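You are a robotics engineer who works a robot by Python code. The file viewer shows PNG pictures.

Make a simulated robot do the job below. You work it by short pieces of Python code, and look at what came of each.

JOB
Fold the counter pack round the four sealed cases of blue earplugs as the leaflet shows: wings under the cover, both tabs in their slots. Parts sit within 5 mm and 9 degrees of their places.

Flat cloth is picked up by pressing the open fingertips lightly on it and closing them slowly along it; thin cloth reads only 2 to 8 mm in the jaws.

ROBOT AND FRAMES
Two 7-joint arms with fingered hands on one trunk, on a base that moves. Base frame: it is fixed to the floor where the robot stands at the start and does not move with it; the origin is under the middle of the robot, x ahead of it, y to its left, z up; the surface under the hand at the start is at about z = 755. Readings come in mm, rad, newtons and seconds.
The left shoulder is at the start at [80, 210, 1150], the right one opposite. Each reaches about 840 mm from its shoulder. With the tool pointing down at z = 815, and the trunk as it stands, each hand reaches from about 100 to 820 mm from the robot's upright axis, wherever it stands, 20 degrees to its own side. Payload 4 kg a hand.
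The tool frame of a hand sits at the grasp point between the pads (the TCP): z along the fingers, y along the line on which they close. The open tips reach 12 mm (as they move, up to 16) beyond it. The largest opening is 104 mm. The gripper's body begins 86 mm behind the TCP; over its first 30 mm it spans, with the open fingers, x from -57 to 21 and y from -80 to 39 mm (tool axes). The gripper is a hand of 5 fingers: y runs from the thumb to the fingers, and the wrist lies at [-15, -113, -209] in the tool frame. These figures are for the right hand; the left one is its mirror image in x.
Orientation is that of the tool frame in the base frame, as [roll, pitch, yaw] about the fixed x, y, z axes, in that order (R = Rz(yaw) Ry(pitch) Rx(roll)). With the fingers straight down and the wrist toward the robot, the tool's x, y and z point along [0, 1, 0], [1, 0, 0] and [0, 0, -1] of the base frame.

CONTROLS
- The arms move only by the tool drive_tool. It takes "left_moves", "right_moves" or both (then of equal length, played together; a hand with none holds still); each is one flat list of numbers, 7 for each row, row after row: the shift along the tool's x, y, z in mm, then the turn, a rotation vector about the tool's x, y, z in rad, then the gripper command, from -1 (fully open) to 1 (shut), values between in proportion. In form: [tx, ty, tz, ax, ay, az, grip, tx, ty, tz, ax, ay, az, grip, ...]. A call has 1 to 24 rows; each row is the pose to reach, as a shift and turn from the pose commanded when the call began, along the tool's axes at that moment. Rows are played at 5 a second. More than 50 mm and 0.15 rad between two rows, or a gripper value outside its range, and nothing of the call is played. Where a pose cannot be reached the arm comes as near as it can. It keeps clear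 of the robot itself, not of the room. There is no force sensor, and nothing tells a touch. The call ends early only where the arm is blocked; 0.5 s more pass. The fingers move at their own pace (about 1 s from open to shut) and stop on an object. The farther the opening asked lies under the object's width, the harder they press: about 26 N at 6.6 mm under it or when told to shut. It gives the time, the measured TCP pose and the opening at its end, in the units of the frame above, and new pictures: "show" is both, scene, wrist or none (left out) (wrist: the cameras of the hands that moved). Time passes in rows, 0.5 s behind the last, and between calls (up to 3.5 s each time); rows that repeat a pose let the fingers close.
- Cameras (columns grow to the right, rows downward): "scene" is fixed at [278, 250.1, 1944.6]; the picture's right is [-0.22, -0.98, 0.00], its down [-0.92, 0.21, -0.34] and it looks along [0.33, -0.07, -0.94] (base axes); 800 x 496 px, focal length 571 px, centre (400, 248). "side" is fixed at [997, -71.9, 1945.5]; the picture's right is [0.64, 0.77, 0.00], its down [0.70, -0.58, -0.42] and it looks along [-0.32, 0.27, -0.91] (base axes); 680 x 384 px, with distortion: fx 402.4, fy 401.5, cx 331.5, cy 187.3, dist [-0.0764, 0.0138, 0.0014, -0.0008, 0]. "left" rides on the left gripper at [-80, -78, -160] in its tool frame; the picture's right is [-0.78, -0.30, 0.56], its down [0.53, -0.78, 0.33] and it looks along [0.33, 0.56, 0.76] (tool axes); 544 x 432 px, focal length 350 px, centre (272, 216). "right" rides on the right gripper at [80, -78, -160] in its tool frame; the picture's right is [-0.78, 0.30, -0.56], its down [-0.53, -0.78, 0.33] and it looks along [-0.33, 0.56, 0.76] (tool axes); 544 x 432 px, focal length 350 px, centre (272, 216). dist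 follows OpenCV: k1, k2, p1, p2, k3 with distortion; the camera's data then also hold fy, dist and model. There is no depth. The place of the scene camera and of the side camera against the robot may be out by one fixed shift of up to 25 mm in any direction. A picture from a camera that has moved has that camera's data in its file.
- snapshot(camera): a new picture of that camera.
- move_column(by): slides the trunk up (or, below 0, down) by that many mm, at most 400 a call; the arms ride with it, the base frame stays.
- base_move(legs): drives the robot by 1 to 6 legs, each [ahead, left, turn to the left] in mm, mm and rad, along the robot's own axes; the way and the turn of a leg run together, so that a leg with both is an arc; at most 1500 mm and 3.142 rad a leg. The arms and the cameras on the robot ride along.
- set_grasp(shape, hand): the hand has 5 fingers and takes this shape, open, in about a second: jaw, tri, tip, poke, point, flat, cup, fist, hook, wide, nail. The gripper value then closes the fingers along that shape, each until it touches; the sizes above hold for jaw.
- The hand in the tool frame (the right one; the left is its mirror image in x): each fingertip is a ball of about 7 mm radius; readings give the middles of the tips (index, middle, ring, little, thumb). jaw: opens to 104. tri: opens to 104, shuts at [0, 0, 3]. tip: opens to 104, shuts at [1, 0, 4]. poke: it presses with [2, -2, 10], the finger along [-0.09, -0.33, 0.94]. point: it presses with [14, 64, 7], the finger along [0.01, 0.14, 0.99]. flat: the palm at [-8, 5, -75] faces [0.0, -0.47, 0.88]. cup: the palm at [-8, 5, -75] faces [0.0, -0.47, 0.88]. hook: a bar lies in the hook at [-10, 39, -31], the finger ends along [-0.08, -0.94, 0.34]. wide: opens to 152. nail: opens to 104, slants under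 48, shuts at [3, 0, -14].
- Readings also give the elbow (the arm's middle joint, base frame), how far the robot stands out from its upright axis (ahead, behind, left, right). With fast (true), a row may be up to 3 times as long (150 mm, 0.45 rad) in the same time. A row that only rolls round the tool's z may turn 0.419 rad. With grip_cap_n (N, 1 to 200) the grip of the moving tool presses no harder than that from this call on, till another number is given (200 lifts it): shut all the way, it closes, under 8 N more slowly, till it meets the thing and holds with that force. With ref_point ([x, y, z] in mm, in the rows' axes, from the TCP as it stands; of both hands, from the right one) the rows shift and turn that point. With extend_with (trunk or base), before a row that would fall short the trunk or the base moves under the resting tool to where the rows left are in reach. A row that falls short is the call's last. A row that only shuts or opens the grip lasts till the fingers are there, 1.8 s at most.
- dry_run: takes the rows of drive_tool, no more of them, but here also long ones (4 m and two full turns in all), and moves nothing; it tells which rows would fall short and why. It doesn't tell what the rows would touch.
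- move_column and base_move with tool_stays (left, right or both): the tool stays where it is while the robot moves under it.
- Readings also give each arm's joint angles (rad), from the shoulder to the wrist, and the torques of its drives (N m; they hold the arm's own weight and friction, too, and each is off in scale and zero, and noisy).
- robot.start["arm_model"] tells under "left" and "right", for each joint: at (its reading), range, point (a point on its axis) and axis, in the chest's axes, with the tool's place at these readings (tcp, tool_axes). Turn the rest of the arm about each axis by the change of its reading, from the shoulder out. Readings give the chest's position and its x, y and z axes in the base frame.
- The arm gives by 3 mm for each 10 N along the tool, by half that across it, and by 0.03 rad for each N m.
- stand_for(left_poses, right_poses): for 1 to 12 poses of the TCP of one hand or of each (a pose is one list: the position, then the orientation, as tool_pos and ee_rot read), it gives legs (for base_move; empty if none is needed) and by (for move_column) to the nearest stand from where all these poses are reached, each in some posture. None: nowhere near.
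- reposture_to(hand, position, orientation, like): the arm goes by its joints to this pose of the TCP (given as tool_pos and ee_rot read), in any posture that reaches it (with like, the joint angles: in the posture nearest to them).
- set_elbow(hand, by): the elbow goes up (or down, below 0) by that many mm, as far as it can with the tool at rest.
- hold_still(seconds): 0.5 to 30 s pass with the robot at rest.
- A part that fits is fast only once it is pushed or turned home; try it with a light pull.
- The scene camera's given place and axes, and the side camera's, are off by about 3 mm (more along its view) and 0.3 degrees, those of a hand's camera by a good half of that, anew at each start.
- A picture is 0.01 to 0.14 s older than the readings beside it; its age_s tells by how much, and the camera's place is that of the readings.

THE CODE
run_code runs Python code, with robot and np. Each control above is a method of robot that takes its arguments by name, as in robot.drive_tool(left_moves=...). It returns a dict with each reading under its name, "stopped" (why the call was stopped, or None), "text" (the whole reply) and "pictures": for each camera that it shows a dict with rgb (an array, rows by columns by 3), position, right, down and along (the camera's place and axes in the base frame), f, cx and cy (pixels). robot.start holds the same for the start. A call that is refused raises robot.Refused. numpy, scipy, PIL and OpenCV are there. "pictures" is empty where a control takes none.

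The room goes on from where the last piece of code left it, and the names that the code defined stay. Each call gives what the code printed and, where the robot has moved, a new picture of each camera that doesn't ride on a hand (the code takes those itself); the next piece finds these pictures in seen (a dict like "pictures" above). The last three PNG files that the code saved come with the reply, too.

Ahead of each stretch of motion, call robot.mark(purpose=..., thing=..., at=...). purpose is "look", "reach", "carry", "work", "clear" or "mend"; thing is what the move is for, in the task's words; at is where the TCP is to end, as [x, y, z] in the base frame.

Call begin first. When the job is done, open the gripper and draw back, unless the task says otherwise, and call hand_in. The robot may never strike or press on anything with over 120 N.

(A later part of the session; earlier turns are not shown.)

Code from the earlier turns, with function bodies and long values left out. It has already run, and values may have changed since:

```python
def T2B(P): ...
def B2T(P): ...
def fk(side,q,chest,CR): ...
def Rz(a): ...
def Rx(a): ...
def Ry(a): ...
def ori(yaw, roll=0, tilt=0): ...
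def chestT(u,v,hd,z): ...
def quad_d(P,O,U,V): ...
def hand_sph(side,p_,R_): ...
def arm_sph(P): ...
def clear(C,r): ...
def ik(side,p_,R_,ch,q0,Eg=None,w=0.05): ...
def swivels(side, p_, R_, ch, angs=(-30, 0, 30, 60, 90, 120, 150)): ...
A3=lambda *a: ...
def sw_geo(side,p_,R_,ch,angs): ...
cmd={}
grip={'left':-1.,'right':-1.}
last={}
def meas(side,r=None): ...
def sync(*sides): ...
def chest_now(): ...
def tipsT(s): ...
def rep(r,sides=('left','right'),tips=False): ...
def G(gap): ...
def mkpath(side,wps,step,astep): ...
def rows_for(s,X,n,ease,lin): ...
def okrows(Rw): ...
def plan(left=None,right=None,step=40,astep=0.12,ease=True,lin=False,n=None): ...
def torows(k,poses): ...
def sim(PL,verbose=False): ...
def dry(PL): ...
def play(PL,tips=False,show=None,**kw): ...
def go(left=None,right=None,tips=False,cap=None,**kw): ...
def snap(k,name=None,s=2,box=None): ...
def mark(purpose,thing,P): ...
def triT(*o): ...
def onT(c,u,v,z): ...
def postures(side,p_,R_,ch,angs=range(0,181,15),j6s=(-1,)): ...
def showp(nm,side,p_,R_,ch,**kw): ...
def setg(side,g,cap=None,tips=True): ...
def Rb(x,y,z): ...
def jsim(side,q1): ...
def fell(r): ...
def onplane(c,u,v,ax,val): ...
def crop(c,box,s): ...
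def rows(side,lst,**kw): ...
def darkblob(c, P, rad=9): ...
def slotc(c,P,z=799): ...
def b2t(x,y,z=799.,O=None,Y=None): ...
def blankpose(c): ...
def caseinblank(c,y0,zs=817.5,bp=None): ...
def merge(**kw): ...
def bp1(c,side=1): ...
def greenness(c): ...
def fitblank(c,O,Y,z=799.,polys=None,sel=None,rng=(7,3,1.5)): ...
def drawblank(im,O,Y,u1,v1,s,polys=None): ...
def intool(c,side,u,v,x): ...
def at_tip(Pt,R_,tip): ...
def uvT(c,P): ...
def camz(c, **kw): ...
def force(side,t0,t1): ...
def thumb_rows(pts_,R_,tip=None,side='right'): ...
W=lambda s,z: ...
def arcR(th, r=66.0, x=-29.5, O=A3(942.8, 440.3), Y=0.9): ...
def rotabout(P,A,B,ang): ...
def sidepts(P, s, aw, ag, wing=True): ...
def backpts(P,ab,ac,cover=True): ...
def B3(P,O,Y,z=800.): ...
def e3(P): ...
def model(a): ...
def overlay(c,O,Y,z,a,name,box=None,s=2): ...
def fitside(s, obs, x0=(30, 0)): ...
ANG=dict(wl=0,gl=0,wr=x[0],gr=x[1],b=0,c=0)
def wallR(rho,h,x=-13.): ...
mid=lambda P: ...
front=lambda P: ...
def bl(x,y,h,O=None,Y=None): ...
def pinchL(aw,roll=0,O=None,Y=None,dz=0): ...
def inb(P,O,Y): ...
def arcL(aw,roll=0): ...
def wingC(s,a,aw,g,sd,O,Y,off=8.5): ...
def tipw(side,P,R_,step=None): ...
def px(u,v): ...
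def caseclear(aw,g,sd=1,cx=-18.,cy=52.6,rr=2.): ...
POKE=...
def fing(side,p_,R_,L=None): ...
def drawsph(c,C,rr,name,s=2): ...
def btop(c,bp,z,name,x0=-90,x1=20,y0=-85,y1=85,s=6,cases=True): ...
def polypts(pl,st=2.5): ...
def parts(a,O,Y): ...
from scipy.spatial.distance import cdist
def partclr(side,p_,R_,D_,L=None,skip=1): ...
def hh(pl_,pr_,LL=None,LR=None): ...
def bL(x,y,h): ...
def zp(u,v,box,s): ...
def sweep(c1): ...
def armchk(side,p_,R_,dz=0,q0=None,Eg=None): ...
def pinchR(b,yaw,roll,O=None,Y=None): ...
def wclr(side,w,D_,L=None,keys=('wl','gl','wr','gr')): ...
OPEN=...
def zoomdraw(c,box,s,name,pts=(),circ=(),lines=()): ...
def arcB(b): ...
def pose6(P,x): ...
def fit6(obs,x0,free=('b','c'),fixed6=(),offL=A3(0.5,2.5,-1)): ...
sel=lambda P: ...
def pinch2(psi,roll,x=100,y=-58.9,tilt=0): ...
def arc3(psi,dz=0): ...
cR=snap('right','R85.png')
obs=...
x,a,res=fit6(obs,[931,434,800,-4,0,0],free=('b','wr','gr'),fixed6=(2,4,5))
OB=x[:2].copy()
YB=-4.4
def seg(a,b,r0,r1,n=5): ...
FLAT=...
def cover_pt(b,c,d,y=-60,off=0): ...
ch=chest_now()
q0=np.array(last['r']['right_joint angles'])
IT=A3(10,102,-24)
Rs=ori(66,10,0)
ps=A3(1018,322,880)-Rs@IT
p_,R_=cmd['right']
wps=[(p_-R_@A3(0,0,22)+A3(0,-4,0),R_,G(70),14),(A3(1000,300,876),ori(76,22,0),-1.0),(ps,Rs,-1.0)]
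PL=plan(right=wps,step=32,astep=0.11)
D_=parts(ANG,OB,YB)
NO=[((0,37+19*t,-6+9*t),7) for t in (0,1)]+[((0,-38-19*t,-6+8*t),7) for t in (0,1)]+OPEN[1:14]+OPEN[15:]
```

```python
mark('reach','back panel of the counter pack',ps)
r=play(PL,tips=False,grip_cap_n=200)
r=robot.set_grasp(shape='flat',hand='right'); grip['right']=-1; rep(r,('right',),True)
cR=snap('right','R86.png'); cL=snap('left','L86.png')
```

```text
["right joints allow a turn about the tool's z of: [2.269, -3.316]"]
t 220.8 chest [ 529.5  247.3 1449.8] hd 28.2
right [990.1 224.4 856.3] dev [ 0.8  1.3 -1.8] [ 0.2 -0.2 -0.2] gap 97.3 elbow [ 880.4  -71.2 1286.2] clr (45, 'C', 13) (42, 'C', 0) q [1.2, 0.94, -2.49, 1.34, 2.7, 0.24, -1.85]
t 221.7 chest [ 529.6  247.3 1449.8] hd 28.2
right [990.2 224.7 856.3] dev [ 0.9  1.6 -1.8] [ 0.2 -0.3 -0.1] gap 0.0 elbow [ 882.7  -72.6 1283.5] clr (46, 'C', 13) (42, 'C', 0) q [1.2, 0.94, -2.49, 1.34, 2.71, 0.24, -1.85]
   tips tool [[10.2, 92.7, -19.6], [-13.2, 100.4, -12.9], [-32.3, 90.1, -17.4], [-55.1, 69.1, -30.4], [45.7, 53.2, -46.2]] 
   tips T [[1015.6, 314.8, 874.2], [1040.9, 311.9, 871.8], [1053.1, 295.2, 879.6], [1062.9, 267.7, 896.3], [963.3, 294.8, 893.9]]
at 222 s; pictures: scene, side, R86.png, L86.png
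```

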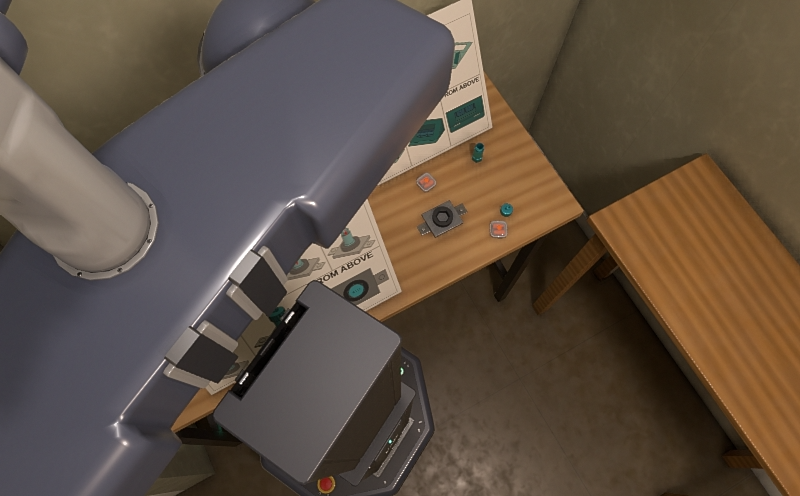

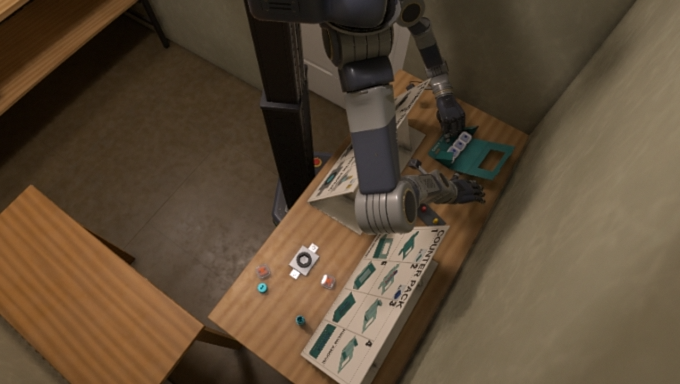

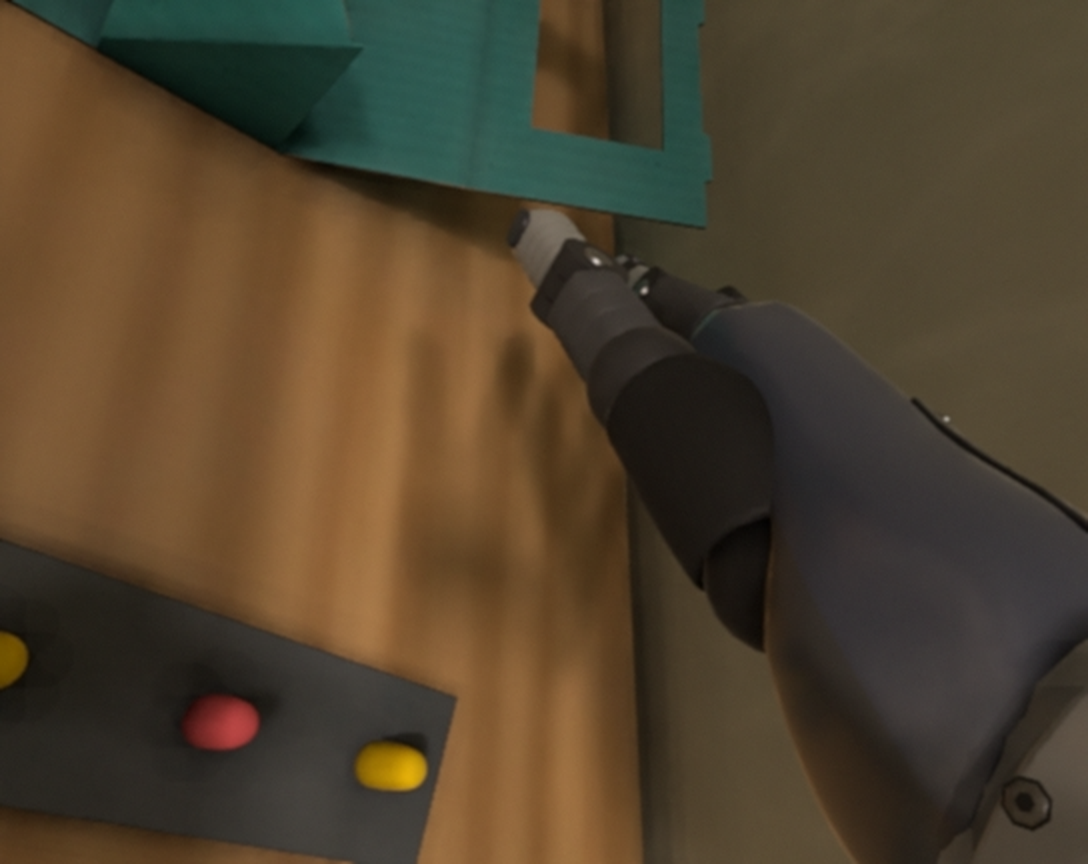

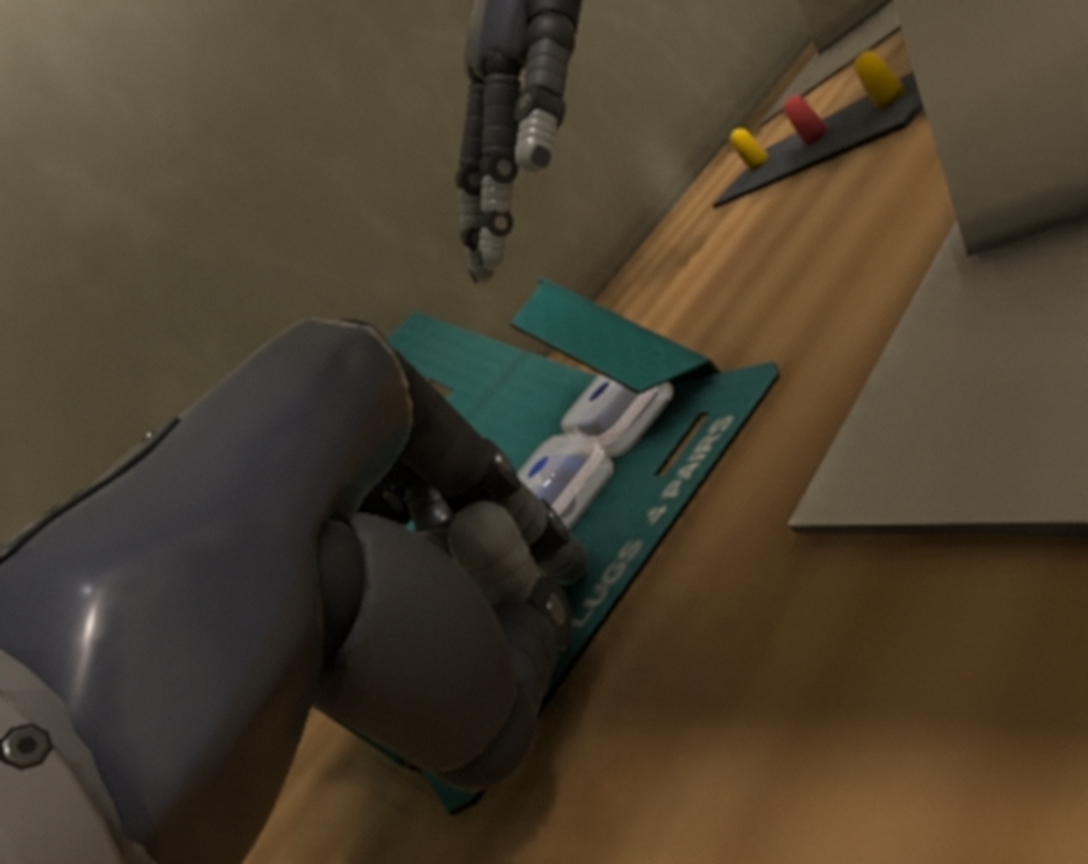

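```python
obs=[('R',cR,'hR',px(279,150)),('R',cR,'tR',px(468,189)),('R',cR,'wnR',px(532,128)),('R',cR,'wfR',px(664,150)),('R',cR,'cR',px(707,228)),('R',cR,'rtop',px(362,46)),('L',cL,'cR',px(413,313)),('L',cL,'rtop',px(542,281))]
x,a,res=fit6(obs,[933,435,800,-4,0,0],free=('b','c','wr'),fixed6=(2,4,5)); print(x,a,res)
overlay(cR,x[:2],x[3],800,a,'ovR.png')
FLAT=seg((10,98,-24),(7,28,-68),7,11,10)+seg((-13,106,-19),(-10,28,-68),7,11,10)+seg((-32,95,-23),(-28,26,-72),7,11,10)+seg((-54,73,-35),(-45,20,-78),7,11,8)+seg((43,55,-48),(20,-25,-92),8,16,9)
C_,rr=fing('right',*meas('right'),FLAT)
zoomdraw(cL,(200,0,330,170),5,'z.png',circ=[(p+A3(0.5,2.5,-1),r_) for p,r_ in zip(C_,rr)])
```

```text
[933.4 435.2 800.   -4.2   0.    0. ] {'wl': 79, 'gl': 76, 'wr': np.float64(87.85021625089796), 'gr': 72, 'b': np.float64(29.97569278369985), 'c': np.float64(4.216106191832027)} [0.2 0.5 0.8 0.5 2.1 0.8 1.9 1.8]
at 222 s; pictures: ovR.png, z.png
```

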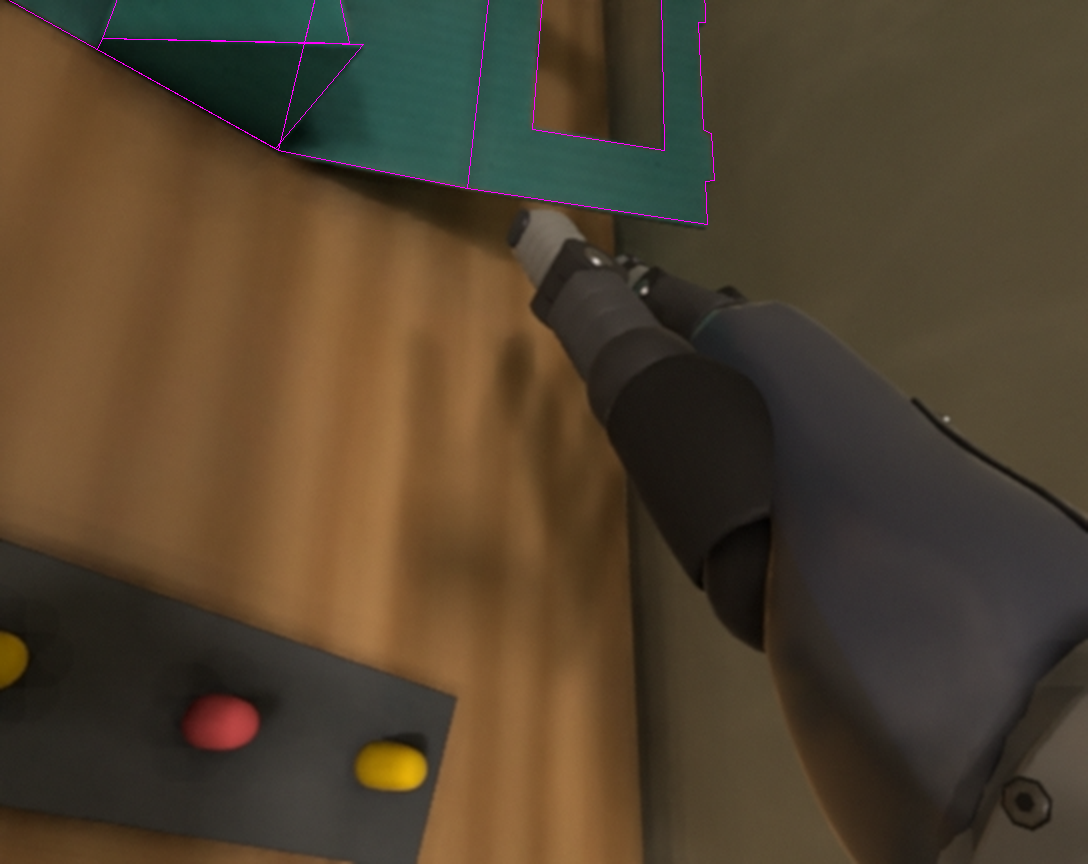

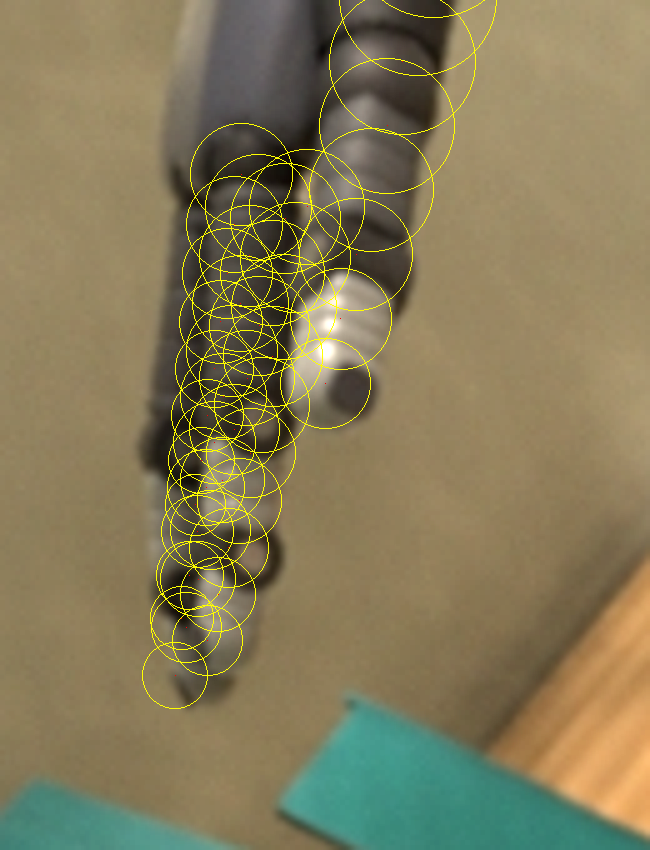

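```python
OB=x[:2].copy(); YB=-4.2; ANG.update(b=30,c=4)
def mkflat(t):
    t=np.array(t,float)
    return seg(t[0],(7,26,-66),7,11,14)+seg(t[1],(-10,26,-66),7,11,14)+seg(t[2],(-28,24,-70),7,11,14)+seg(t[3],(-45,18,-76),7,11,12)+seg(t[4],(22,-25,-92),8,16,10)
FLAT=mkflat(last['r']['right_fingertips']); IT=A3(*last['r']['right_fingertips'][0])
def cframe(b,c):
    Q=B3(backpts([(63.5,0,0),(64.5,0,0),(63.5,1,0),(63.5,0,1)],b,c),OB,YB,800); return Q[0],(Q[1:]-Q[0]).T
def cdist_(C,b,c):
    o,E=cframe(b,c); L=(C-o)@E
    dd=np.maximum(np.maximum(-L[:,0],L[:,0]-88.5),0); dy=np.maximum(np.abs(L[:,1])-74.6,0)
    return np.sqrt(dd**2+dy**2+L[:,2]**2)-0.75,L
def pushpose(b,c,d,y,yaw,roll,tilt,gap=0,ref=None,info=False):
    ref=IT if ref is None else ref
    o,E=cframe(b,c); R_=ori(yaw,roll,tilt)
    for n in np.arange(-80,20,0.25):
        p_=o+E@A3(d,y,n)-R_@ref; C,rr=fing('right',p_,R_,FLAT); ds,L=cdist_(C,b,c); ds=ds-rr
        if ds.min()<=gap: break
    i=ds.argmin()
    if info: print('b,c',b,c,'n',n,'sphere',i,'at',L[i],'tip',p_+R_@IT,'wall',clear(C,rr)[:2],partclr('right',p_,R_,{k:v for k,v in parts(dict(ANG,b=b,c=c),OB,YB).items() if k!='c'},FLAT,0))
    return (p_,R_,-1.0)
KEY=[(30,4,42,-56,66,10,0),(45,7,48,-56,71,9,0),(60,9,55,-56,79,6,2),(75,10,62,-56,87,3,4),(90,12,68,-56,94,0,5),(90,25,70,-56,97,0,5),(90,45,72,-56,100,0,5)]
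for k in KEY: w=pushpose(*k,info=True); print('    ',armchk('right',*w[:2]),clear(*hand_sph('right',*w[:2])),hh(cmd['left'],w,POKE,FLAT), wclr('left',cmd['left'],parts(dict(ANG,b=k[0],c=k[1]),OB,YB),keys=('c',)))
w=pushpose(*KEY[0],gap=6,info=True)
```

```text
b,c 30 4 n -51.75 sphere 54 at [ 11.2 -79.8  -6.8] tip [1047.7  370.7  812.3] wall (10, 'wallB') {'b': (6, 54)}
     (np.float64(0.0), (48, 'C', 11), array([ 882.,    5., 1232.]), [0.89, 0.72, -2.23, 0.9, 2.68, 0.11, -1.84]) (37, 'wallB', 7) (131, 5, 54) 90
b,c 45 7 n -24.5 sphere 5 at [ 57.1 -80.4  -7.2] tip [1022.8  372.5  867.6] wall (30, 'wallB') {}
     (np.float64(0.0), (57, 'C', 12), array([ 921.,  -16., 1285.]), [0.92, 0.94, -2.42, 1.2, 2.81, 0.19, -1.82]) (54, 'wallB', 7) (125, 5, 54) 78
b,c 60 9 n -17.0 sphere 5 at [ 71.2 -80.8  -6.9] tip [996.5 374.4 900.2] wall (50, 'wallB') {}
     (np.float64(0.0), (70, 'C', 12), array([ 956.,   -5., 1337.]), [0.83, 1.13, -2.51, 1.33, 2.86, 0.11, -1.73]) (66, 'wallB', 7) (130, 5, 0) 65
b,c 75 10 n -9.5 sphere 4 at [ 77.7 -75.5  -8.8] tip [960.5 377.1 922.3] wall (81, 'wallB') {}
     (np.float64(1.1), (81, 'wallB', 6), array([ 975.,   11., 1373.]), [0.76, 1.26, -2.57, 1.42, 2.86, 0.04, -1.68]) (75, 'K', 8) (116, 5, 0) 50
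b,c 90 12 n -7.75 sphere 0 at [ 68.  -56.   -7.7] tip [922.8 379.9 931.6] wall (101, 'Ks1') {}
     (np.float64(1.2), (76, 'wallB', 6), array([ 980.,   20., 1383.]), [0.73, 1.29, -2.57, 1.47, 2.17, -0.05, -1.01]) (69, 'K', 8) (96, 4, 0) 34
b,c 90 25 n -7.75 sphere 0 at [ 70.  -56.   -7.7] tip [906.8 381.  930.2] wall (89, 'Ks1') {}
     (np.float64(1.1), (76, 'wallB', 6), array([ 980.,   22., 1381.]), [0.72, 1.28, -2.57, 1.48, 2.13, -0.06, -1.0]) (62, 'K', 8) (85, 4, 0) 32
b,c 90 45 n -7.5 sphere 0 at [ 72.  -56.   -7.5] tip [883.8 382.7 919.7] wall (66, 'Ks1') {}
     (np.float64(1.4), (79, 'wallB', 6), array([ 977.,   25., 1368.]), [0.71, 1.24, -2.57, 1.47, 1.91, -0.07, -0.85]) (46, 'K', 8) (68, 4, 14) 14
b,c 30 4 n -58.5 sphere 54 at [ 11.2 -79.8 -13.6] tip [1051.5  370.4  806.7] wall (6, 'wallB') {'b': (10, 54)}
at 222 s; pictures: none, as the robot has not moved
```

```python
def pushpose(b,c,d,y,yaw,roll,tilt,gap=0,ref=None,info=False):
    ref=IT if ref is None else ref
    o,E=cframe(b,c); R_=ori(yaw,roll,tilt)
    for n in np.arange(-80,20,0.25):
        p_=o+E@A3(d,y,n)-R_@ref; C,rr=fing('right',p_,R_,FLAT); ds,L=cdist_(C,b,c); ds=ds-rr
        if ds[:54].min()<=gap: break
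    i=ds[:54].argmin()
    if info:
        D_=parts(dict(ANG,b=b,c=c),OB,YB)
        print('b,c',b,c,'ori',yaw,roll,tilt,'n',n,'sph',i,L[i],'tip',p_+R_@IT,clear(C,rr)[:2],'thumb y',round(L[54,1]),{k:round((cdist(C[54:],P).min(1)-rr[54:]).min()) for k,P in D_.items() if k in('c','b','wr','gr')},'arm',armchk('right',p_,R_)[:2],clear(*hand_sph('right',p_,R_))[:2])
    return (p_,R_,-1.0)
for yaw in (72,78,84):
    for roll,tilt in ((12,0),(20,0),(20,6)):
        pushpose(30,4,42,-58,yaw,roll,tilt,gap=5,info=True)
```

```text
b,c 30 4 ori 72 12 0 n -31.25 sph 5 [ 44.8 -82.3 -11.8] tip [1036.2  369.5  829.3] (18, 'wallB') thumb y -87 {'wr': 53, 'gr': 56, 'b': 12, 'c': 8} arm (np.float64(0.0), (45, 'C', 12)) (42, 'wallB')
b,c 30 4 ori 72 20 0 n -32.75 sph 6 [ 42.7 -86.5  -8.3] tip [1037.   369.5  828.1] (20, 'wallB') thumb y -86 {'wr': 51, 'gr': 55, 'b': 7, 'c': 5} arm (np.float64(0.0), (60, 'C', 12)) (48, 'wallB')
b,c 30 4 ori 72 20 6 n -37.5 sph 6 [ 44.9 -84.2 -10.8] tip [1039.6  369.3  824.1] (17, 'wallB') thumb y -85 {'wr': 54, 'gr': 57, 'b': 7, 'c': 3} arm (np.float64(0.0), (69, 'C', 11)) (44, 'wallB')
b,c 30 4 ori 78 12 0 n -29.5 sph 5 [ 47.  -83.1 -11.5] tip [1035.2  369.6  830.8] (14, 'wallB') thumb y -92 {'wr': 56, 'gr': 59, 'b': 17, 'c': 12} arm (np.float64(0.0), (33, 'C', 12)) (34, 'wallB')
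b,c 30 4 ori 78 20 0 n -30.5 sph 5 [ 44.7 -82.7 -11.6] tip [1035.7  369.6  830. ] (18, 'wallB') thumb y -91 {'wr': 55, 'gr': 58, 'b': 12, 'c': 10} arm (np.float64(0.0), (45, 'C', 12)) (41, 'wallB')
b,c 30 4 ori 78 20 6 n -34.75 sph 6 [ 47.2 -85.4  -9.6] tip [1038.1  369.4  826.4] (15, 'wallB') thumb y -90 {'wr': 57, 'gr': 60, 'b': 12, 'c': 8} arm (np.float64(0.0), (58, 'C', 11)) (37, 'wallB')
b,c 30 4 ori 84 12 0 n -27.5 sph 5 [ 49.2 -83.6 -11. ] tip [1034.1  369.7  832.4] (12, 'wallB') thumb y -96 {'wr': 60, 'gr': 63, 'b': 22, 'c': 16} arm (np.float64(0.0), (24, 'C', 11)) (26, 'wallB')
b,c 30 4 ori 84 20 0 n -28.5 sph 5 [ 46.8 -83.5 -11. ] tip [1034.6  369.6  831.6] (15, 'wallB') thumb y -96 {'wr': 58, 'gr': 62, 'b': 18, 'c': 14} arm (np.float64(0.0), (33, 'C', 12)) (34, 'wallB')
b,c 30 4 ori 84 20 6 n -32.25 sph 6 [ 49.6 -86.3  -8.8] tip [1036.7  369.5  828.5] (13, 'wallB') thumb y -95 {'wr': 60, 'gr': 63, 'b': 18, 'c': 13} arm (np.float64(0.0), (49, 'C', 11)) (31, 'wallB')
at 222 s; pictures: none, as the robot has not moved
```

```python
KEY=np.array([(30,4,44,-58,78,16,0),(45,7,50,-58,80,12,0),(60,9,56,-57,83,8,2),(75,10,62,-56,88,4,4),(89,12,68,-56,94,0,5)],float)
def keyat(K,t): return [np.interp(t,np.arange(len(K)),K[:,j]) for j in range(K.shape[1])]
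win=pushpose(*KEY[0],gap=4)
pre=(win[0]+A3(-6,-30,3),ori(75,14,0),-1.0)
P1=plan(right=[pre,win],step=16,astep=0.08)['right']
D_=parts(ANG,OB,YB)
for w in P1: print(w[0]+w[1]@IT,partclr('right',w[0],w[1],D_,FLAT,0),clear(*fing('right',w[0],w[1],FLAT))[:2])
ts=[0.25,0.6,1.0,1.4,1.8,2.2,2.6,3.0,3.35,3.65,3.88,4.0]
P2=[pushpose(*keyat(KEY,t),info=True) for t in ts]
PL={'right':P1+P2}; print(okrows(np.array(torows('right',PL['right'])).reshape(-1,7)),len(PL['right']))
sim(PL); dry(PL)
```

```text
[1021.1  315.3  864. ] {} (35, 'wallB')
[1028.   320.7  850.6] {} (27, 'wallB')
[1033.4  329.9  839.9] {} (20, 'wallB')
[1036.3  341.9  835.6] {} (16, 'wallB')
[1036.9  356.6  833.7] {'c': (13, 3)} (15, 'wallB')
[1036.4  369.5  832.5] {'c': (5, 5)} (15, 'wallB')
b,c 33.75 4.75 ori 78.5 15.0 0.0 n -22.5 sph 4 [ 50.1 -78.   -8.2] tip [1031.3  369.9  846. ] (19, 'wallB') thumb y -92 {'wr': 52, 'gr': 55, 'b': 24, 'c': 18} arm (np.float64(0.0), (41, 'C', 12)) (40, 'wallB')
b,c 39.0 5.8 ori 79.2 13.6 0.0 n -21.5 sph 4 [ 54.2 -78.1  -8.1] tip [1027.2  370.2  858.2] (22, 'wallB') thumb y -93 {'wr': 51, 'gr': 55, 'b': 32, 'c': 21} arm (np.float64(0.0), (41, 'C', 12)) (42, 'wallB')
b,c 45.0 7.0 ori 80.0 12.0 0.0 n -20.0 sph 4 [ 58.7 -78.2  -8.1] tip [1020.4  370.7  872. ] (28, 'wallB') thumb y -93 {'wr': 53, 'gr': 56, 'b': 41, 'c': 24} arm (np.float64(0.0), (44, 'C', 12)) (46, 'wallB')
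b,c 51.0 7.8 ori 81.2 10.4 0.7999999999999998 n -18.5 sph 4 [ 63.1 -77.7  -8.2] tip [1011.9  371.7  884.6] (35, 'wallB') thumb y -94 {'wr': 57, 'gr': 60, 'b': 51, 'c': 26} arm (np.float64(0.0), (51, 'C', 12)) (51, 'wallB')
b,c 57.0 8.6 ori 82.4 8.8 1.6 n -16.75 sph 4 [ 67.3 -77.2  -8.4] tip [1001.5  372.9  896.2] (44, 'wallB') thumb y -94 {'wr': 62, 'gr': 66, 'b': 60, 'c': 27} arm (np.float64(0.0), (62, 'C', 12)) (58, 'wallB')
b,c 63.0 9.2 ori 84.0 7.199999999999999 2.4000000000000004 n -14.5 sph 4 [ 71.2 -76.7  -8.5] tip [989.2 374.2 906.6] (55, 'wallB') thumb y -94 {'wr': 69, 'gr': 72, 'b': 69, 'c': 28} arm (np.float64(0.0), (71, 'C', 13)) (67, 'wallB')
b,c 69.0 9.6 ori 86.0 5.6 3.2 n -12.0 sph 4 [ 74.7 -76.1  -8.6] tip [975.5 375.6 915.3] (67, 'wallB') thumb y -95 {'wr': 77, 'gr': 80, 'b': 77, 'c': 28} arm (np.float64(0.0), (78, 'C', 13)) (76, 'C')
b,c 75.0 10.0 ori 88.0 4.0 4.0 n -9.5 sph 4 [ 77.7 -75.5  -8.9] tip [960.5 377.1 922.3] (81, 'wallB') thumb y -95 {'wr': 85, 'gr': 87, 'b': 84, 'c': 27} arm (np.float64(0.7), (81, 'wallB', 6)) (75, 'K')
b,c 79.9 10.7 ori 90.1 2.5999999999999996 4.35 n -7.75 sph 0 [ 64.1 -56.   -7.7] tip [947.5 378.  926.7] (93, 'wallB') thumb y -96 {'wr': 91, 'gr': 93, 'b': 90, 'c': 26} arm (np.float64(3.7), (80, 'wallB', 6)) (73, 'K')
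b,c 84.1 11.3 ori 91.9 1.4000000000000004 4.65 n -7.5 sph 0 [ 65.9 -56.   -7.5] tip [937.1 378.8 929.5] (102, 'wallB') thumb y -97 {'wr': 97, 'gr': 99, 'b': 94, 'c': 24} arm (np.float64(2.1), (77, 'wallB', 6)) (72, 'K')
b,c 87.32 11.76 ori 93.28 0.4800000000000004 4.88 n -7.5 sph 0 [ 67.3 -56.   -7.5] tip [929.1 379.4 931.1] (106, 'Ks1') thumb y -97 {'wr': 100, 'gr': 102, 'b': 97, 'c': 24} arm (np.float64(1.2), (76, 'wallB', 6)) (72, 'K')
b,c 89.0 12.0 ori 94.0 0.0 5.0 n -7.5 sph 0 [ 68.  -56.   -7.5] tip [924.8 379.7 931.7] (103, 'Ks1') thumb y -98 {'wr': 102, 'gr': 104, 'b': 99, 'c': 24} arm (np.float64(0.9), (76, 'wallB', 6)) (71, 'K')
True 18
sim right 18 rows arm (23, 'C', 13, 1) hand (21, 'C', 0, 1) err 3.7 elbow [ 979.8   18.9 1383. ] [0.73, 1.29, -2.56, 1.46, 2.07, -0.06, -0.91]
right hand would fall short: row 16 (row 16: joint 3, 5 at its end (1 is at the shoulder); short by 11.0 mm and 0.035 rad; another posture of the arm reaches the last pose; with extend_with the robot looks for a place from which the rows are in reach)
right fingertips at the last pose, as now bent (base frame): [[787.0, 614.0, 932.0], [807.0, 628.0, 924.0], [828.0, 625.0, 929.0], [857.0, 614.0, 944.0], [766.0, 568.0, 962.0]]
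at 222 s; pictures: scene, side
```

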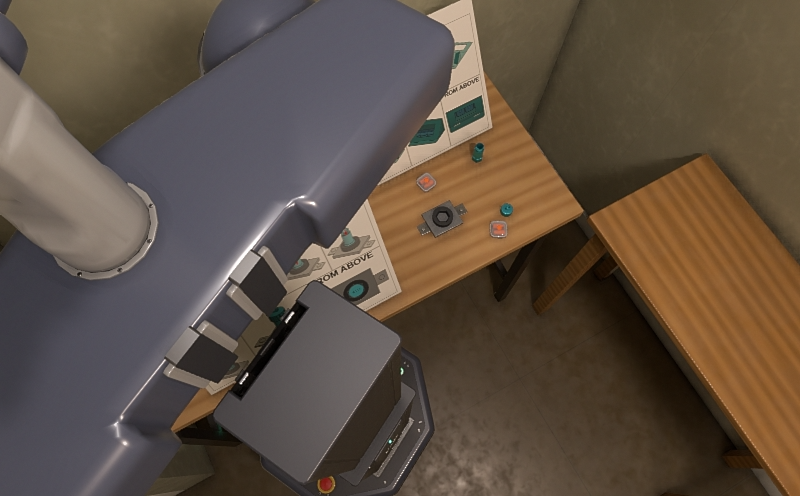

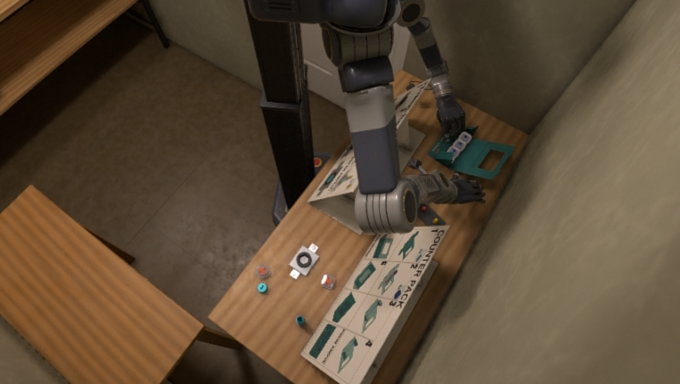

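```python
def trykeys(KEY,ts,verbose=False,pre=None):
    P2=[pushpose(*keyat(KEY,t)) for t in ts]; L_=(pre or [])+P2
    q=np.array(last['r']['right_joint angles']); ch=chest_now(); m=[]
    for w in L_:
        q,e,P=ik('right',w[0],w[1],ch,q); m.append((round(e,1),clear(*arm_sph(P))[0],clear(*hand_sph('right',*w[:2]))[0],np.round(q[[2,4,5,6]],2).tolist()))
    if verbose:
        for z in m: print(z)
    t=robot.dry_run(right_moves=torows('right',L_))['text'].split('\n')[0]
    print(t[:110],'| err',max(z[0] for z in m),'arm',min(z[1] for z in m[len(pre or []):]),'hand',min(z[2] for z in m[len(pre or []):]),m[-1][3])
    return L_
for o2,o3,o4 in (((83,10,-5),(88,8,-6),(94,4,-6)),((83,14,0),(88,12,0),(94,10,0)),((84,16,6),(90,14,10),(97,12,12)),((80,4,8),(84,-2,12),(90,-5,14)),((78,4,0),(80,-4,0),(86,-8,0)),((86,14,2),(94,13,4),(102,12,5))):
    K=KEY.copy(); K[2,4:]=o2; K[3,4:]=o3; K[4,4:]=o4; print(o2,o3,o4); trykeys(K,ts,pre=P1)
```

```text
(83, 10, -5) (88, 8, -6) (94, 4, -6)
every row is in reach | err 0.0 arm 41 hand 40 [-2.44, 2.64, -0.15, -1.9]
(83, 14, 0) (88, 12, 0) (94, 10, 0)
every row is in reach | err 0.0 arm 41 hand 40 [-2.54, 2.73, 0.12, -1.87]
(84, 16, 6) (90, 14, 10) (97, 12, 12)
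right hand would fall short: row 12, 13, 14, 15, 16, 17, 18 (row 12: joint 3, 5 at its end (1 is at the should | err 35.8 arm 41 hand 40 [-2.57, 2.86, 0.17, -1.94]
(80, 4, 8) (84, -2, 12) (90, -5, 14)
right hand would fall short: row 11, 12, 13, 14, 15, 16, 17, 18 (row 11: joint 3, 5 at its end (1 is at the sh | err 17.6 arm 41 hand 40 [-2.29, 1.36, -0.5, -0.26]
(78, 4, 0) (80, -4, 0) (86, -8, 0)
every row is in reach | err 0.0 arm 41 hand 40 [-2.53, 2.86, -0.14, -1.66]
(86, 14, 2) (94, 13, 4) (102, 12, 5)
every row is in reach | err 2.8 arm 41 hand 40 [-2.57, 2.86, 0.08, -1.97]
at 222 s; pictures: scene, side
```

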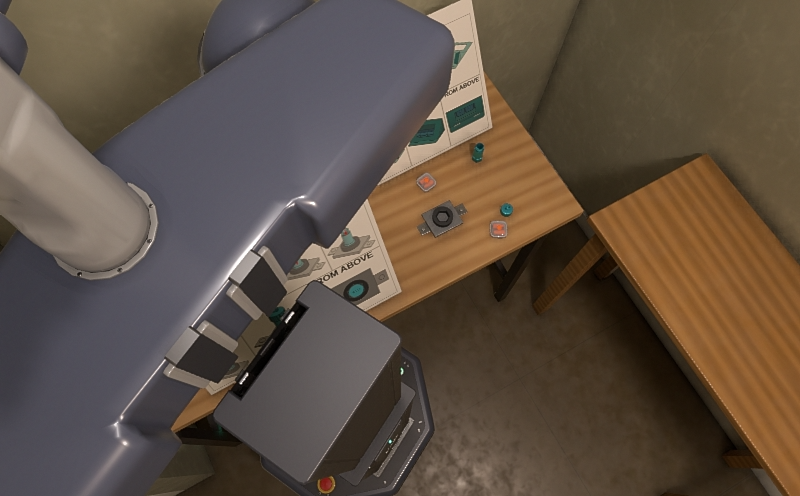

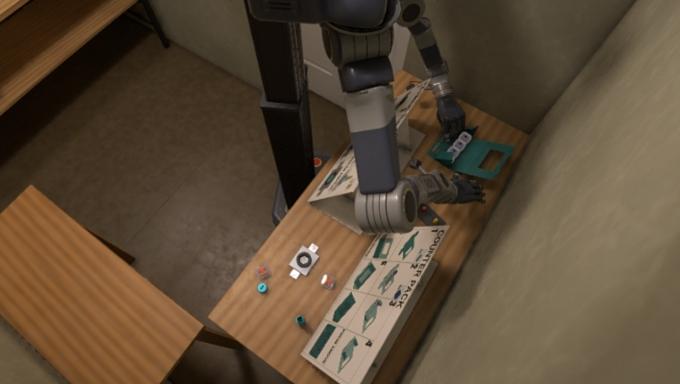

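```python
KEY[1,4:]=(80,13,-2); KEY[2,4:]=(83,10,-5); KEY[3,4:]=(88,8,-6); KEY[4,4:]=(94,5,-6)
KEY2=np.array([KEY[4],(90,45,72,-56,101,4,-4),(90,75,76,-56,104,5,-2),(90,105,85,-56,104,7,0),(90,134,100,-56,102,8,2)],float)
P2=[pushpose(*keyat(KEY,t)) for t in ts]
P3=[pushpose(*keyat(KEY2,t),info=True) for t in (0.5,1,1.5,2,2.5,3,3.5,4)]
L_=P1[1::2]+P2+P3
print(robot.dry_run(right_moves=torows('right',L_))['text'])
sim({'right':L_},True)
```

```text
b,c 89.5 28.5 ori 97.5 4.5 -5.0 n -7.5 sph 0 [ 70.  -56.   -7.5] tip [903.7 381.3 928.8] (80, 'Ks1') thumb y -104 {'wr': 100, 'gr': 101, 'b': 98, 'c': 25} arm (np.float64(0.0), (68, 'C', 13)) (48, 'K')
b,c 90.0 45.0 ori 101.0 4.0 -4.0 n -7.5 sph 0 [ 72.  -56.   -7.5] tip [883.8 382.7 919.7] (62, 'Ks1') thumb y -105 {'wr': 104, 'gr': 104, 'b': 101, 'c': 27} arm (np.float64(0.0), (73, 'C', 12)) (42, 'K')
b,c 90.0 60.0 ori 102.5 4.5 -3.0 n -7.75 sph 0 [ 74.  -56.   -7.7] tip [869.3 383.8 907.2] (44, 'Ks1') thumb y -106 {'wr': 105, 'gr': 104, 'b': 103, 'c': 30} arm (np.float64(0.0), (77, 'C', 12)) (34, 'K')
b,c 90.0 75.0 ori 104.0 5.0 -2.0 n -7.5 sph 0 [ 76.  -56.   -7.5] tip [858.  384.6 890.4] (30, 'Ks1') thumb y -106 {'wr': 101, 'gr': 100, 'b': 103, 'c': 34} arm (np.float64(0.0), (80, 'C', 12)) (34, 'K')
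b,c 90.0 90.0 ori 104.0 6.0 -1.0 n -11.75 sph 14 [ 60.2 -41.1  -7.7] tip [849.  385.3 875.2] (21, 'Ks1') thumb y -106 {'wr': 97, 'gr': 97, 'b': 105, 'c': 40} arm (np.float64(0.0), (83, 'K', 13)) (31, 'K')
b,c 90.0 105.0 ori 104.0 7.0 0.0 n -16.5 sph 14 [ 66.2 -41.2  -7.5] tip [843.2 385.7 857.4] (15, 'Ks1') thumb y -106 {'wr': 89, 'gr': 89, 'b': 105, 'c': 48} arm (np.float64(0.0), (74, 'K', 13)) (32, 'K')
b,c 90.0 119.5 ori 103.0 7.5 1.0 n -25.0 sph 28 [ 54.9 -45.9  -7.6] tip [836.7 386.2 839.7] (7, 'Ks1') thumb y -105 {'wr': 83, 'gr': 83, 'b': 108, 'c': 58} arm (np.float64(0.0), (65, 'K', 13)) (29, 'K')
b,c 90.0 134.0 ori 102.0 8.0 2.0 n -39.5 sph 42 [ 37.5 -60.4  -7.7] tip [830.2 386.7 822.4] (1, 'Ks1') thumb y -104 {'wr': 79, 'gr': 79, 'b': 113, 'c': 73} arm (np.float64(0.0), (58, 'K', 13)) (27, 'K')
every row is in reach
right fingertips at the last pose, as now bent (base frame): [[694.0, 595.0, 822.0], [712.0, 613.0, 819.0], [733.0, 612.0, 826.0], [761.0, 604.0, 842.0], [677.0, 543.0, 846.0]]
0 [1010.6  228.6  833.5] [ 879.5  -55.9 1267.2] (23, 'C', 13) (21, 'C', 0) 0.0 [1.14, 0.87, -2.41, 1.16, 2.63, 0.11, -1.89]
1 [1027.2  248.5  819.1] [ 880.5  -33.1 1250.9] (23, 'C', 12) (28, 'C', 0) 0.0 [1.05, 0.8, -2.31, 1.03, 2.58, 0.04, -1.94]
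2 [1032.   275.7  816.5] [ 888.9  -11.4 1245.6] (39, 'C', 12) (36, 'wallB', 7) 0.0 [0.95, 0.78, -2.26, 0.98, 2.57, 0.05, -1.94]
3 [1027.4  276.2  829.2] [ 896.5  -18.2 1257.1] (40, 'C', 12) (40, 'wallB', 7) 0.0 [0.96, 0.83, -2.31, 1.05, 2.6, 0.07, -1.92]
4 [1024.1  276.7  840. ] [ 901.1  -24.3 1265.8] (39, 'C', 12) (43, 'wallB', 7) 0.0 [0.98, 0.87, -2.33, 1.1, 2.61, 0.06, -1.91]
5 [1018.1  277.6  852.3] [ 905.1  -31.3 1275.5] (39, 'C', 12) (47, 'C', 0) 0.0 [1.0, 0.91, -2.35, 1.15, 2.63, 0.05, -1.9]
6 [1011.1  279.1  862.7] [ 904.3  -39.4 1280.8] (40, 'C', 12) (45, 'C', 0) 0.0 [1.03, 0.93, -2.36, 1.2, 2.62, 0.02, -1.91]
7 [1002.1  280.8  872.2] [ 902.3  -47.1 1284.9] (42, 'C', 12) (44, 'C', 0) 0.0 [1.06, 0.94, -2.37, 1.24, 2.62, -0.01, -1.91]
8 [992.3 282.6 880.9] [ 902.7  -52.4 1290.3] (45, 'C', 12) (45, 'C', 0) 0.0 [1.08, 0.96, -2.38, 1.28, 2.62, -0.03, -1.91]
9 [981.7 284.4 888.7] [ 905.4  -55.4 1296.8] (49, 'C', 13) (48, 'C', 0) 0.0 [1.08, 0.99, -2.4, 1.32, 2.62, -0.04, -1.91]
10 [970.2 286.4 894.7] [ 907.2  -57.7 1301.6] (53, 'C', 13) (51, 'C', 0) 0.0 [1.08, 1.01, -2.41, 1.36, 2.62, -0.06, -1.91]
11 [960.1 287.8 898.9] [ 911.8  -56.7 1307.3] (55, 'C', 13) (54, 'C', 0) 0.0 [1.07, 1.03, -2.42, 1.38, 2.62, -0.08, -1.91]
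12 [952.3 289.  901.5] [ 915.5  -55.1 1311.2] (57, 'C', 13) (55, 'C', 0) 0.0 [1.06, 1.04, -2.43, 1.39, 2.62, -0.1, -1.9]
13 [946.2 290.  902.9] [ 918.1  -53.6 1313.7] (59, 'C', 13) (57, 'C', 0) 0.0 [1.05, 1.05, -2.44, 1.39, 2.62, -0.12, -1.9]
14 [943.  290.5 903.4] [ 919.4  -52.6 1314.7] (60, 'C', 13) (56, 'K', 8) 0.0 [1.05, 1.05, -2.44, 1.4, 2.62, -0.13, -1.9]
15 [927.1 292.8 902.1] [ 928.   -43.7 1319.4] (68, 'C', 13) (48, 'K', 8) 0.0 [1.0, 1.07, -2.47, 1.41, 2.62, -0.13, -1.89]
16 [912.5 295.4 894.5] [ 934.   -32.3 1318.1] (73, 'C', 12) (42, 'K', 8) 0.0 [0.96, 1.07, -2.49, 1.4, 2.61, -0.13, -1.9]
17 [900.5 296.9 883.6] [ 934.5  -24.5 1311.7] (77, 'C', 12) (34, 'K', 8) 0.0 [0.93, 1.04, -2.51, 1.39, 2.6, -0.1, -1.9]
18 [891.8 298.2 868.6] [ 932.5  -16.  1301.4] (80, 'C', 12) (34, 'K', 8) 0.0 [0.9, 1.0, -2.52, 1.35, 2.58, -0.09, -1.92]
19 [883.2 298.6 855.2] [ 928.3  -10.8 1291.2] (83, 'K', 13) (31, 'K', 8) 0.0 [0.89, 0.96, -2.53, 1.33, 2.57, -0.04, -1.93]
20 [877.7 298.8 839.2] [ 921.7   -5.6 1278.7] (74, 'K', 13) (32, 'K', 8) 0.0 [0.88, 0.91, -2.54, 1.29, 2.56, -0.01, -1.95]
21 [870.  298.4 823.2] [ 913.8   -0.7 1266. ] (65, 'K', 13) (29, 'K', 8) 0.0 [0.88, 0.86, -2.54, 1.25, 2.55, 0.02, -1.95]
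22 [862.1 298.1 807.7] [ 905.1    4.4 1253.6] (58, 'K', 13) (27, 'K', 8) 0.0 [0.87, 0.81, -2.55, 1.21, 2.54, 0.06, -1.96]
sim right 23 rows arm (23, 'C', 13, 0) hand (21, 'C', 0, 0) err 0.0 elbow [ 905.1    4.4 1253.6] [0.87, 0.81, -2.55, 1.21, 2.54, 0.06, -1.96]
at 222 s; pictures: scene, side
```

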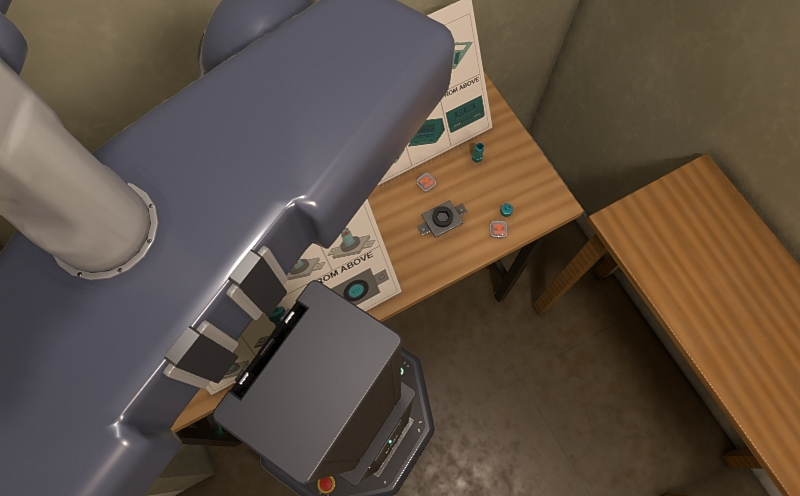

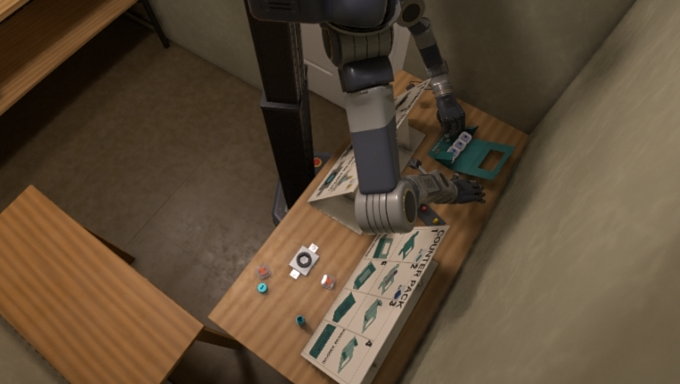

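```python
pre=(win[0]+A3(-9,-27,4),ori(71,14,0),-1.0)
P1=plan(right=[pre,win],step=17,astep=0.08)['right']
ok=True
for w in P1:
    pc_=partclr('right',w[0],w[1],D_,FLAT,0); cw=clear(*fing('right',w[0],w[1],FLAT))[0]; print(w[0]+w[1]@IT,pc_,cw,clear(*hand_sph('right',*w[:2]))[:2])
    ok&=all(v[0]>=4 for v in pc_.values()) and cw>=12
PL={'right':P1+P2}; sim(PL)
t=robot.dry_run(right_moves=torows('right',PL['right']))['text']; print(t[:60]); ok&=t.startswith('every')
if ok:
    mark('work','back panel of the counter pack',P2[-1][0])
    r=play(PL,tips=True)
    cR=snap('right','R87.png'); cL=snap('left','L87.png')
```

```text
[1022.4  315.7  864.8] {} 35 (36, 'C')
[1030.5  321.5  852.3] {} 27 (31, 'C')
[1036.7  331.1  841.9] {} 20 (31, 'C')
[1039.6  343.3  836.5] {} 15 (37, 'C')
[1038.8  357.4  833.7] {'c': (12, 4)} 14 (38, 'wallB')
[1036.4  369.5  832.5] {'c': (5, 5)} 15 (36, 'wallB')
sim right 18 rows arm (33, 'C', 13, 1) hand (31, 'C', 0, 1) err 0.0 elbow [ 919.   -52.9 1314.4] [1.05, 1.05, -2.44, 1.4, 2.61, -0.13, -1.89]
every row is in reach
right fingertips at the last pose, as 
["right joints allow a turn about the tool's z of: [3.142, -3.665]"]
t 225.8 chest [ 529.7  247.4 1449.8] hd 28.2
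right [942.8 289.  904.4] dev [-0.2 -1.5  1. ] [ 0.2 -0.  -0.3] gap 96.1 elbow [ 904.8  -62.2 1303.5] clr (60, 'C', 13) (55, 'K', 8) q [1.11, 1.02, -2.4, 1.41, 2.27, -0.16, -1.61]
   tips tool [[11.2, 98.1, -28.2], [-9.7, 107.0, -18.8], [-33.1, 97.9, -23.6], [-54.7, 76.1, -35.8], [40.7, 57.3, -46.5]] 
   tips T [[923.0, 382.5, 941.9], [944.0, 393.6, 935.4], [967.5, 385.3, 941.2], [989.4, 363.5, 952.8], [894.8, 338.4, 953.1]]
at 226 s; pictures: scene, side, R87.png, L87.png
```

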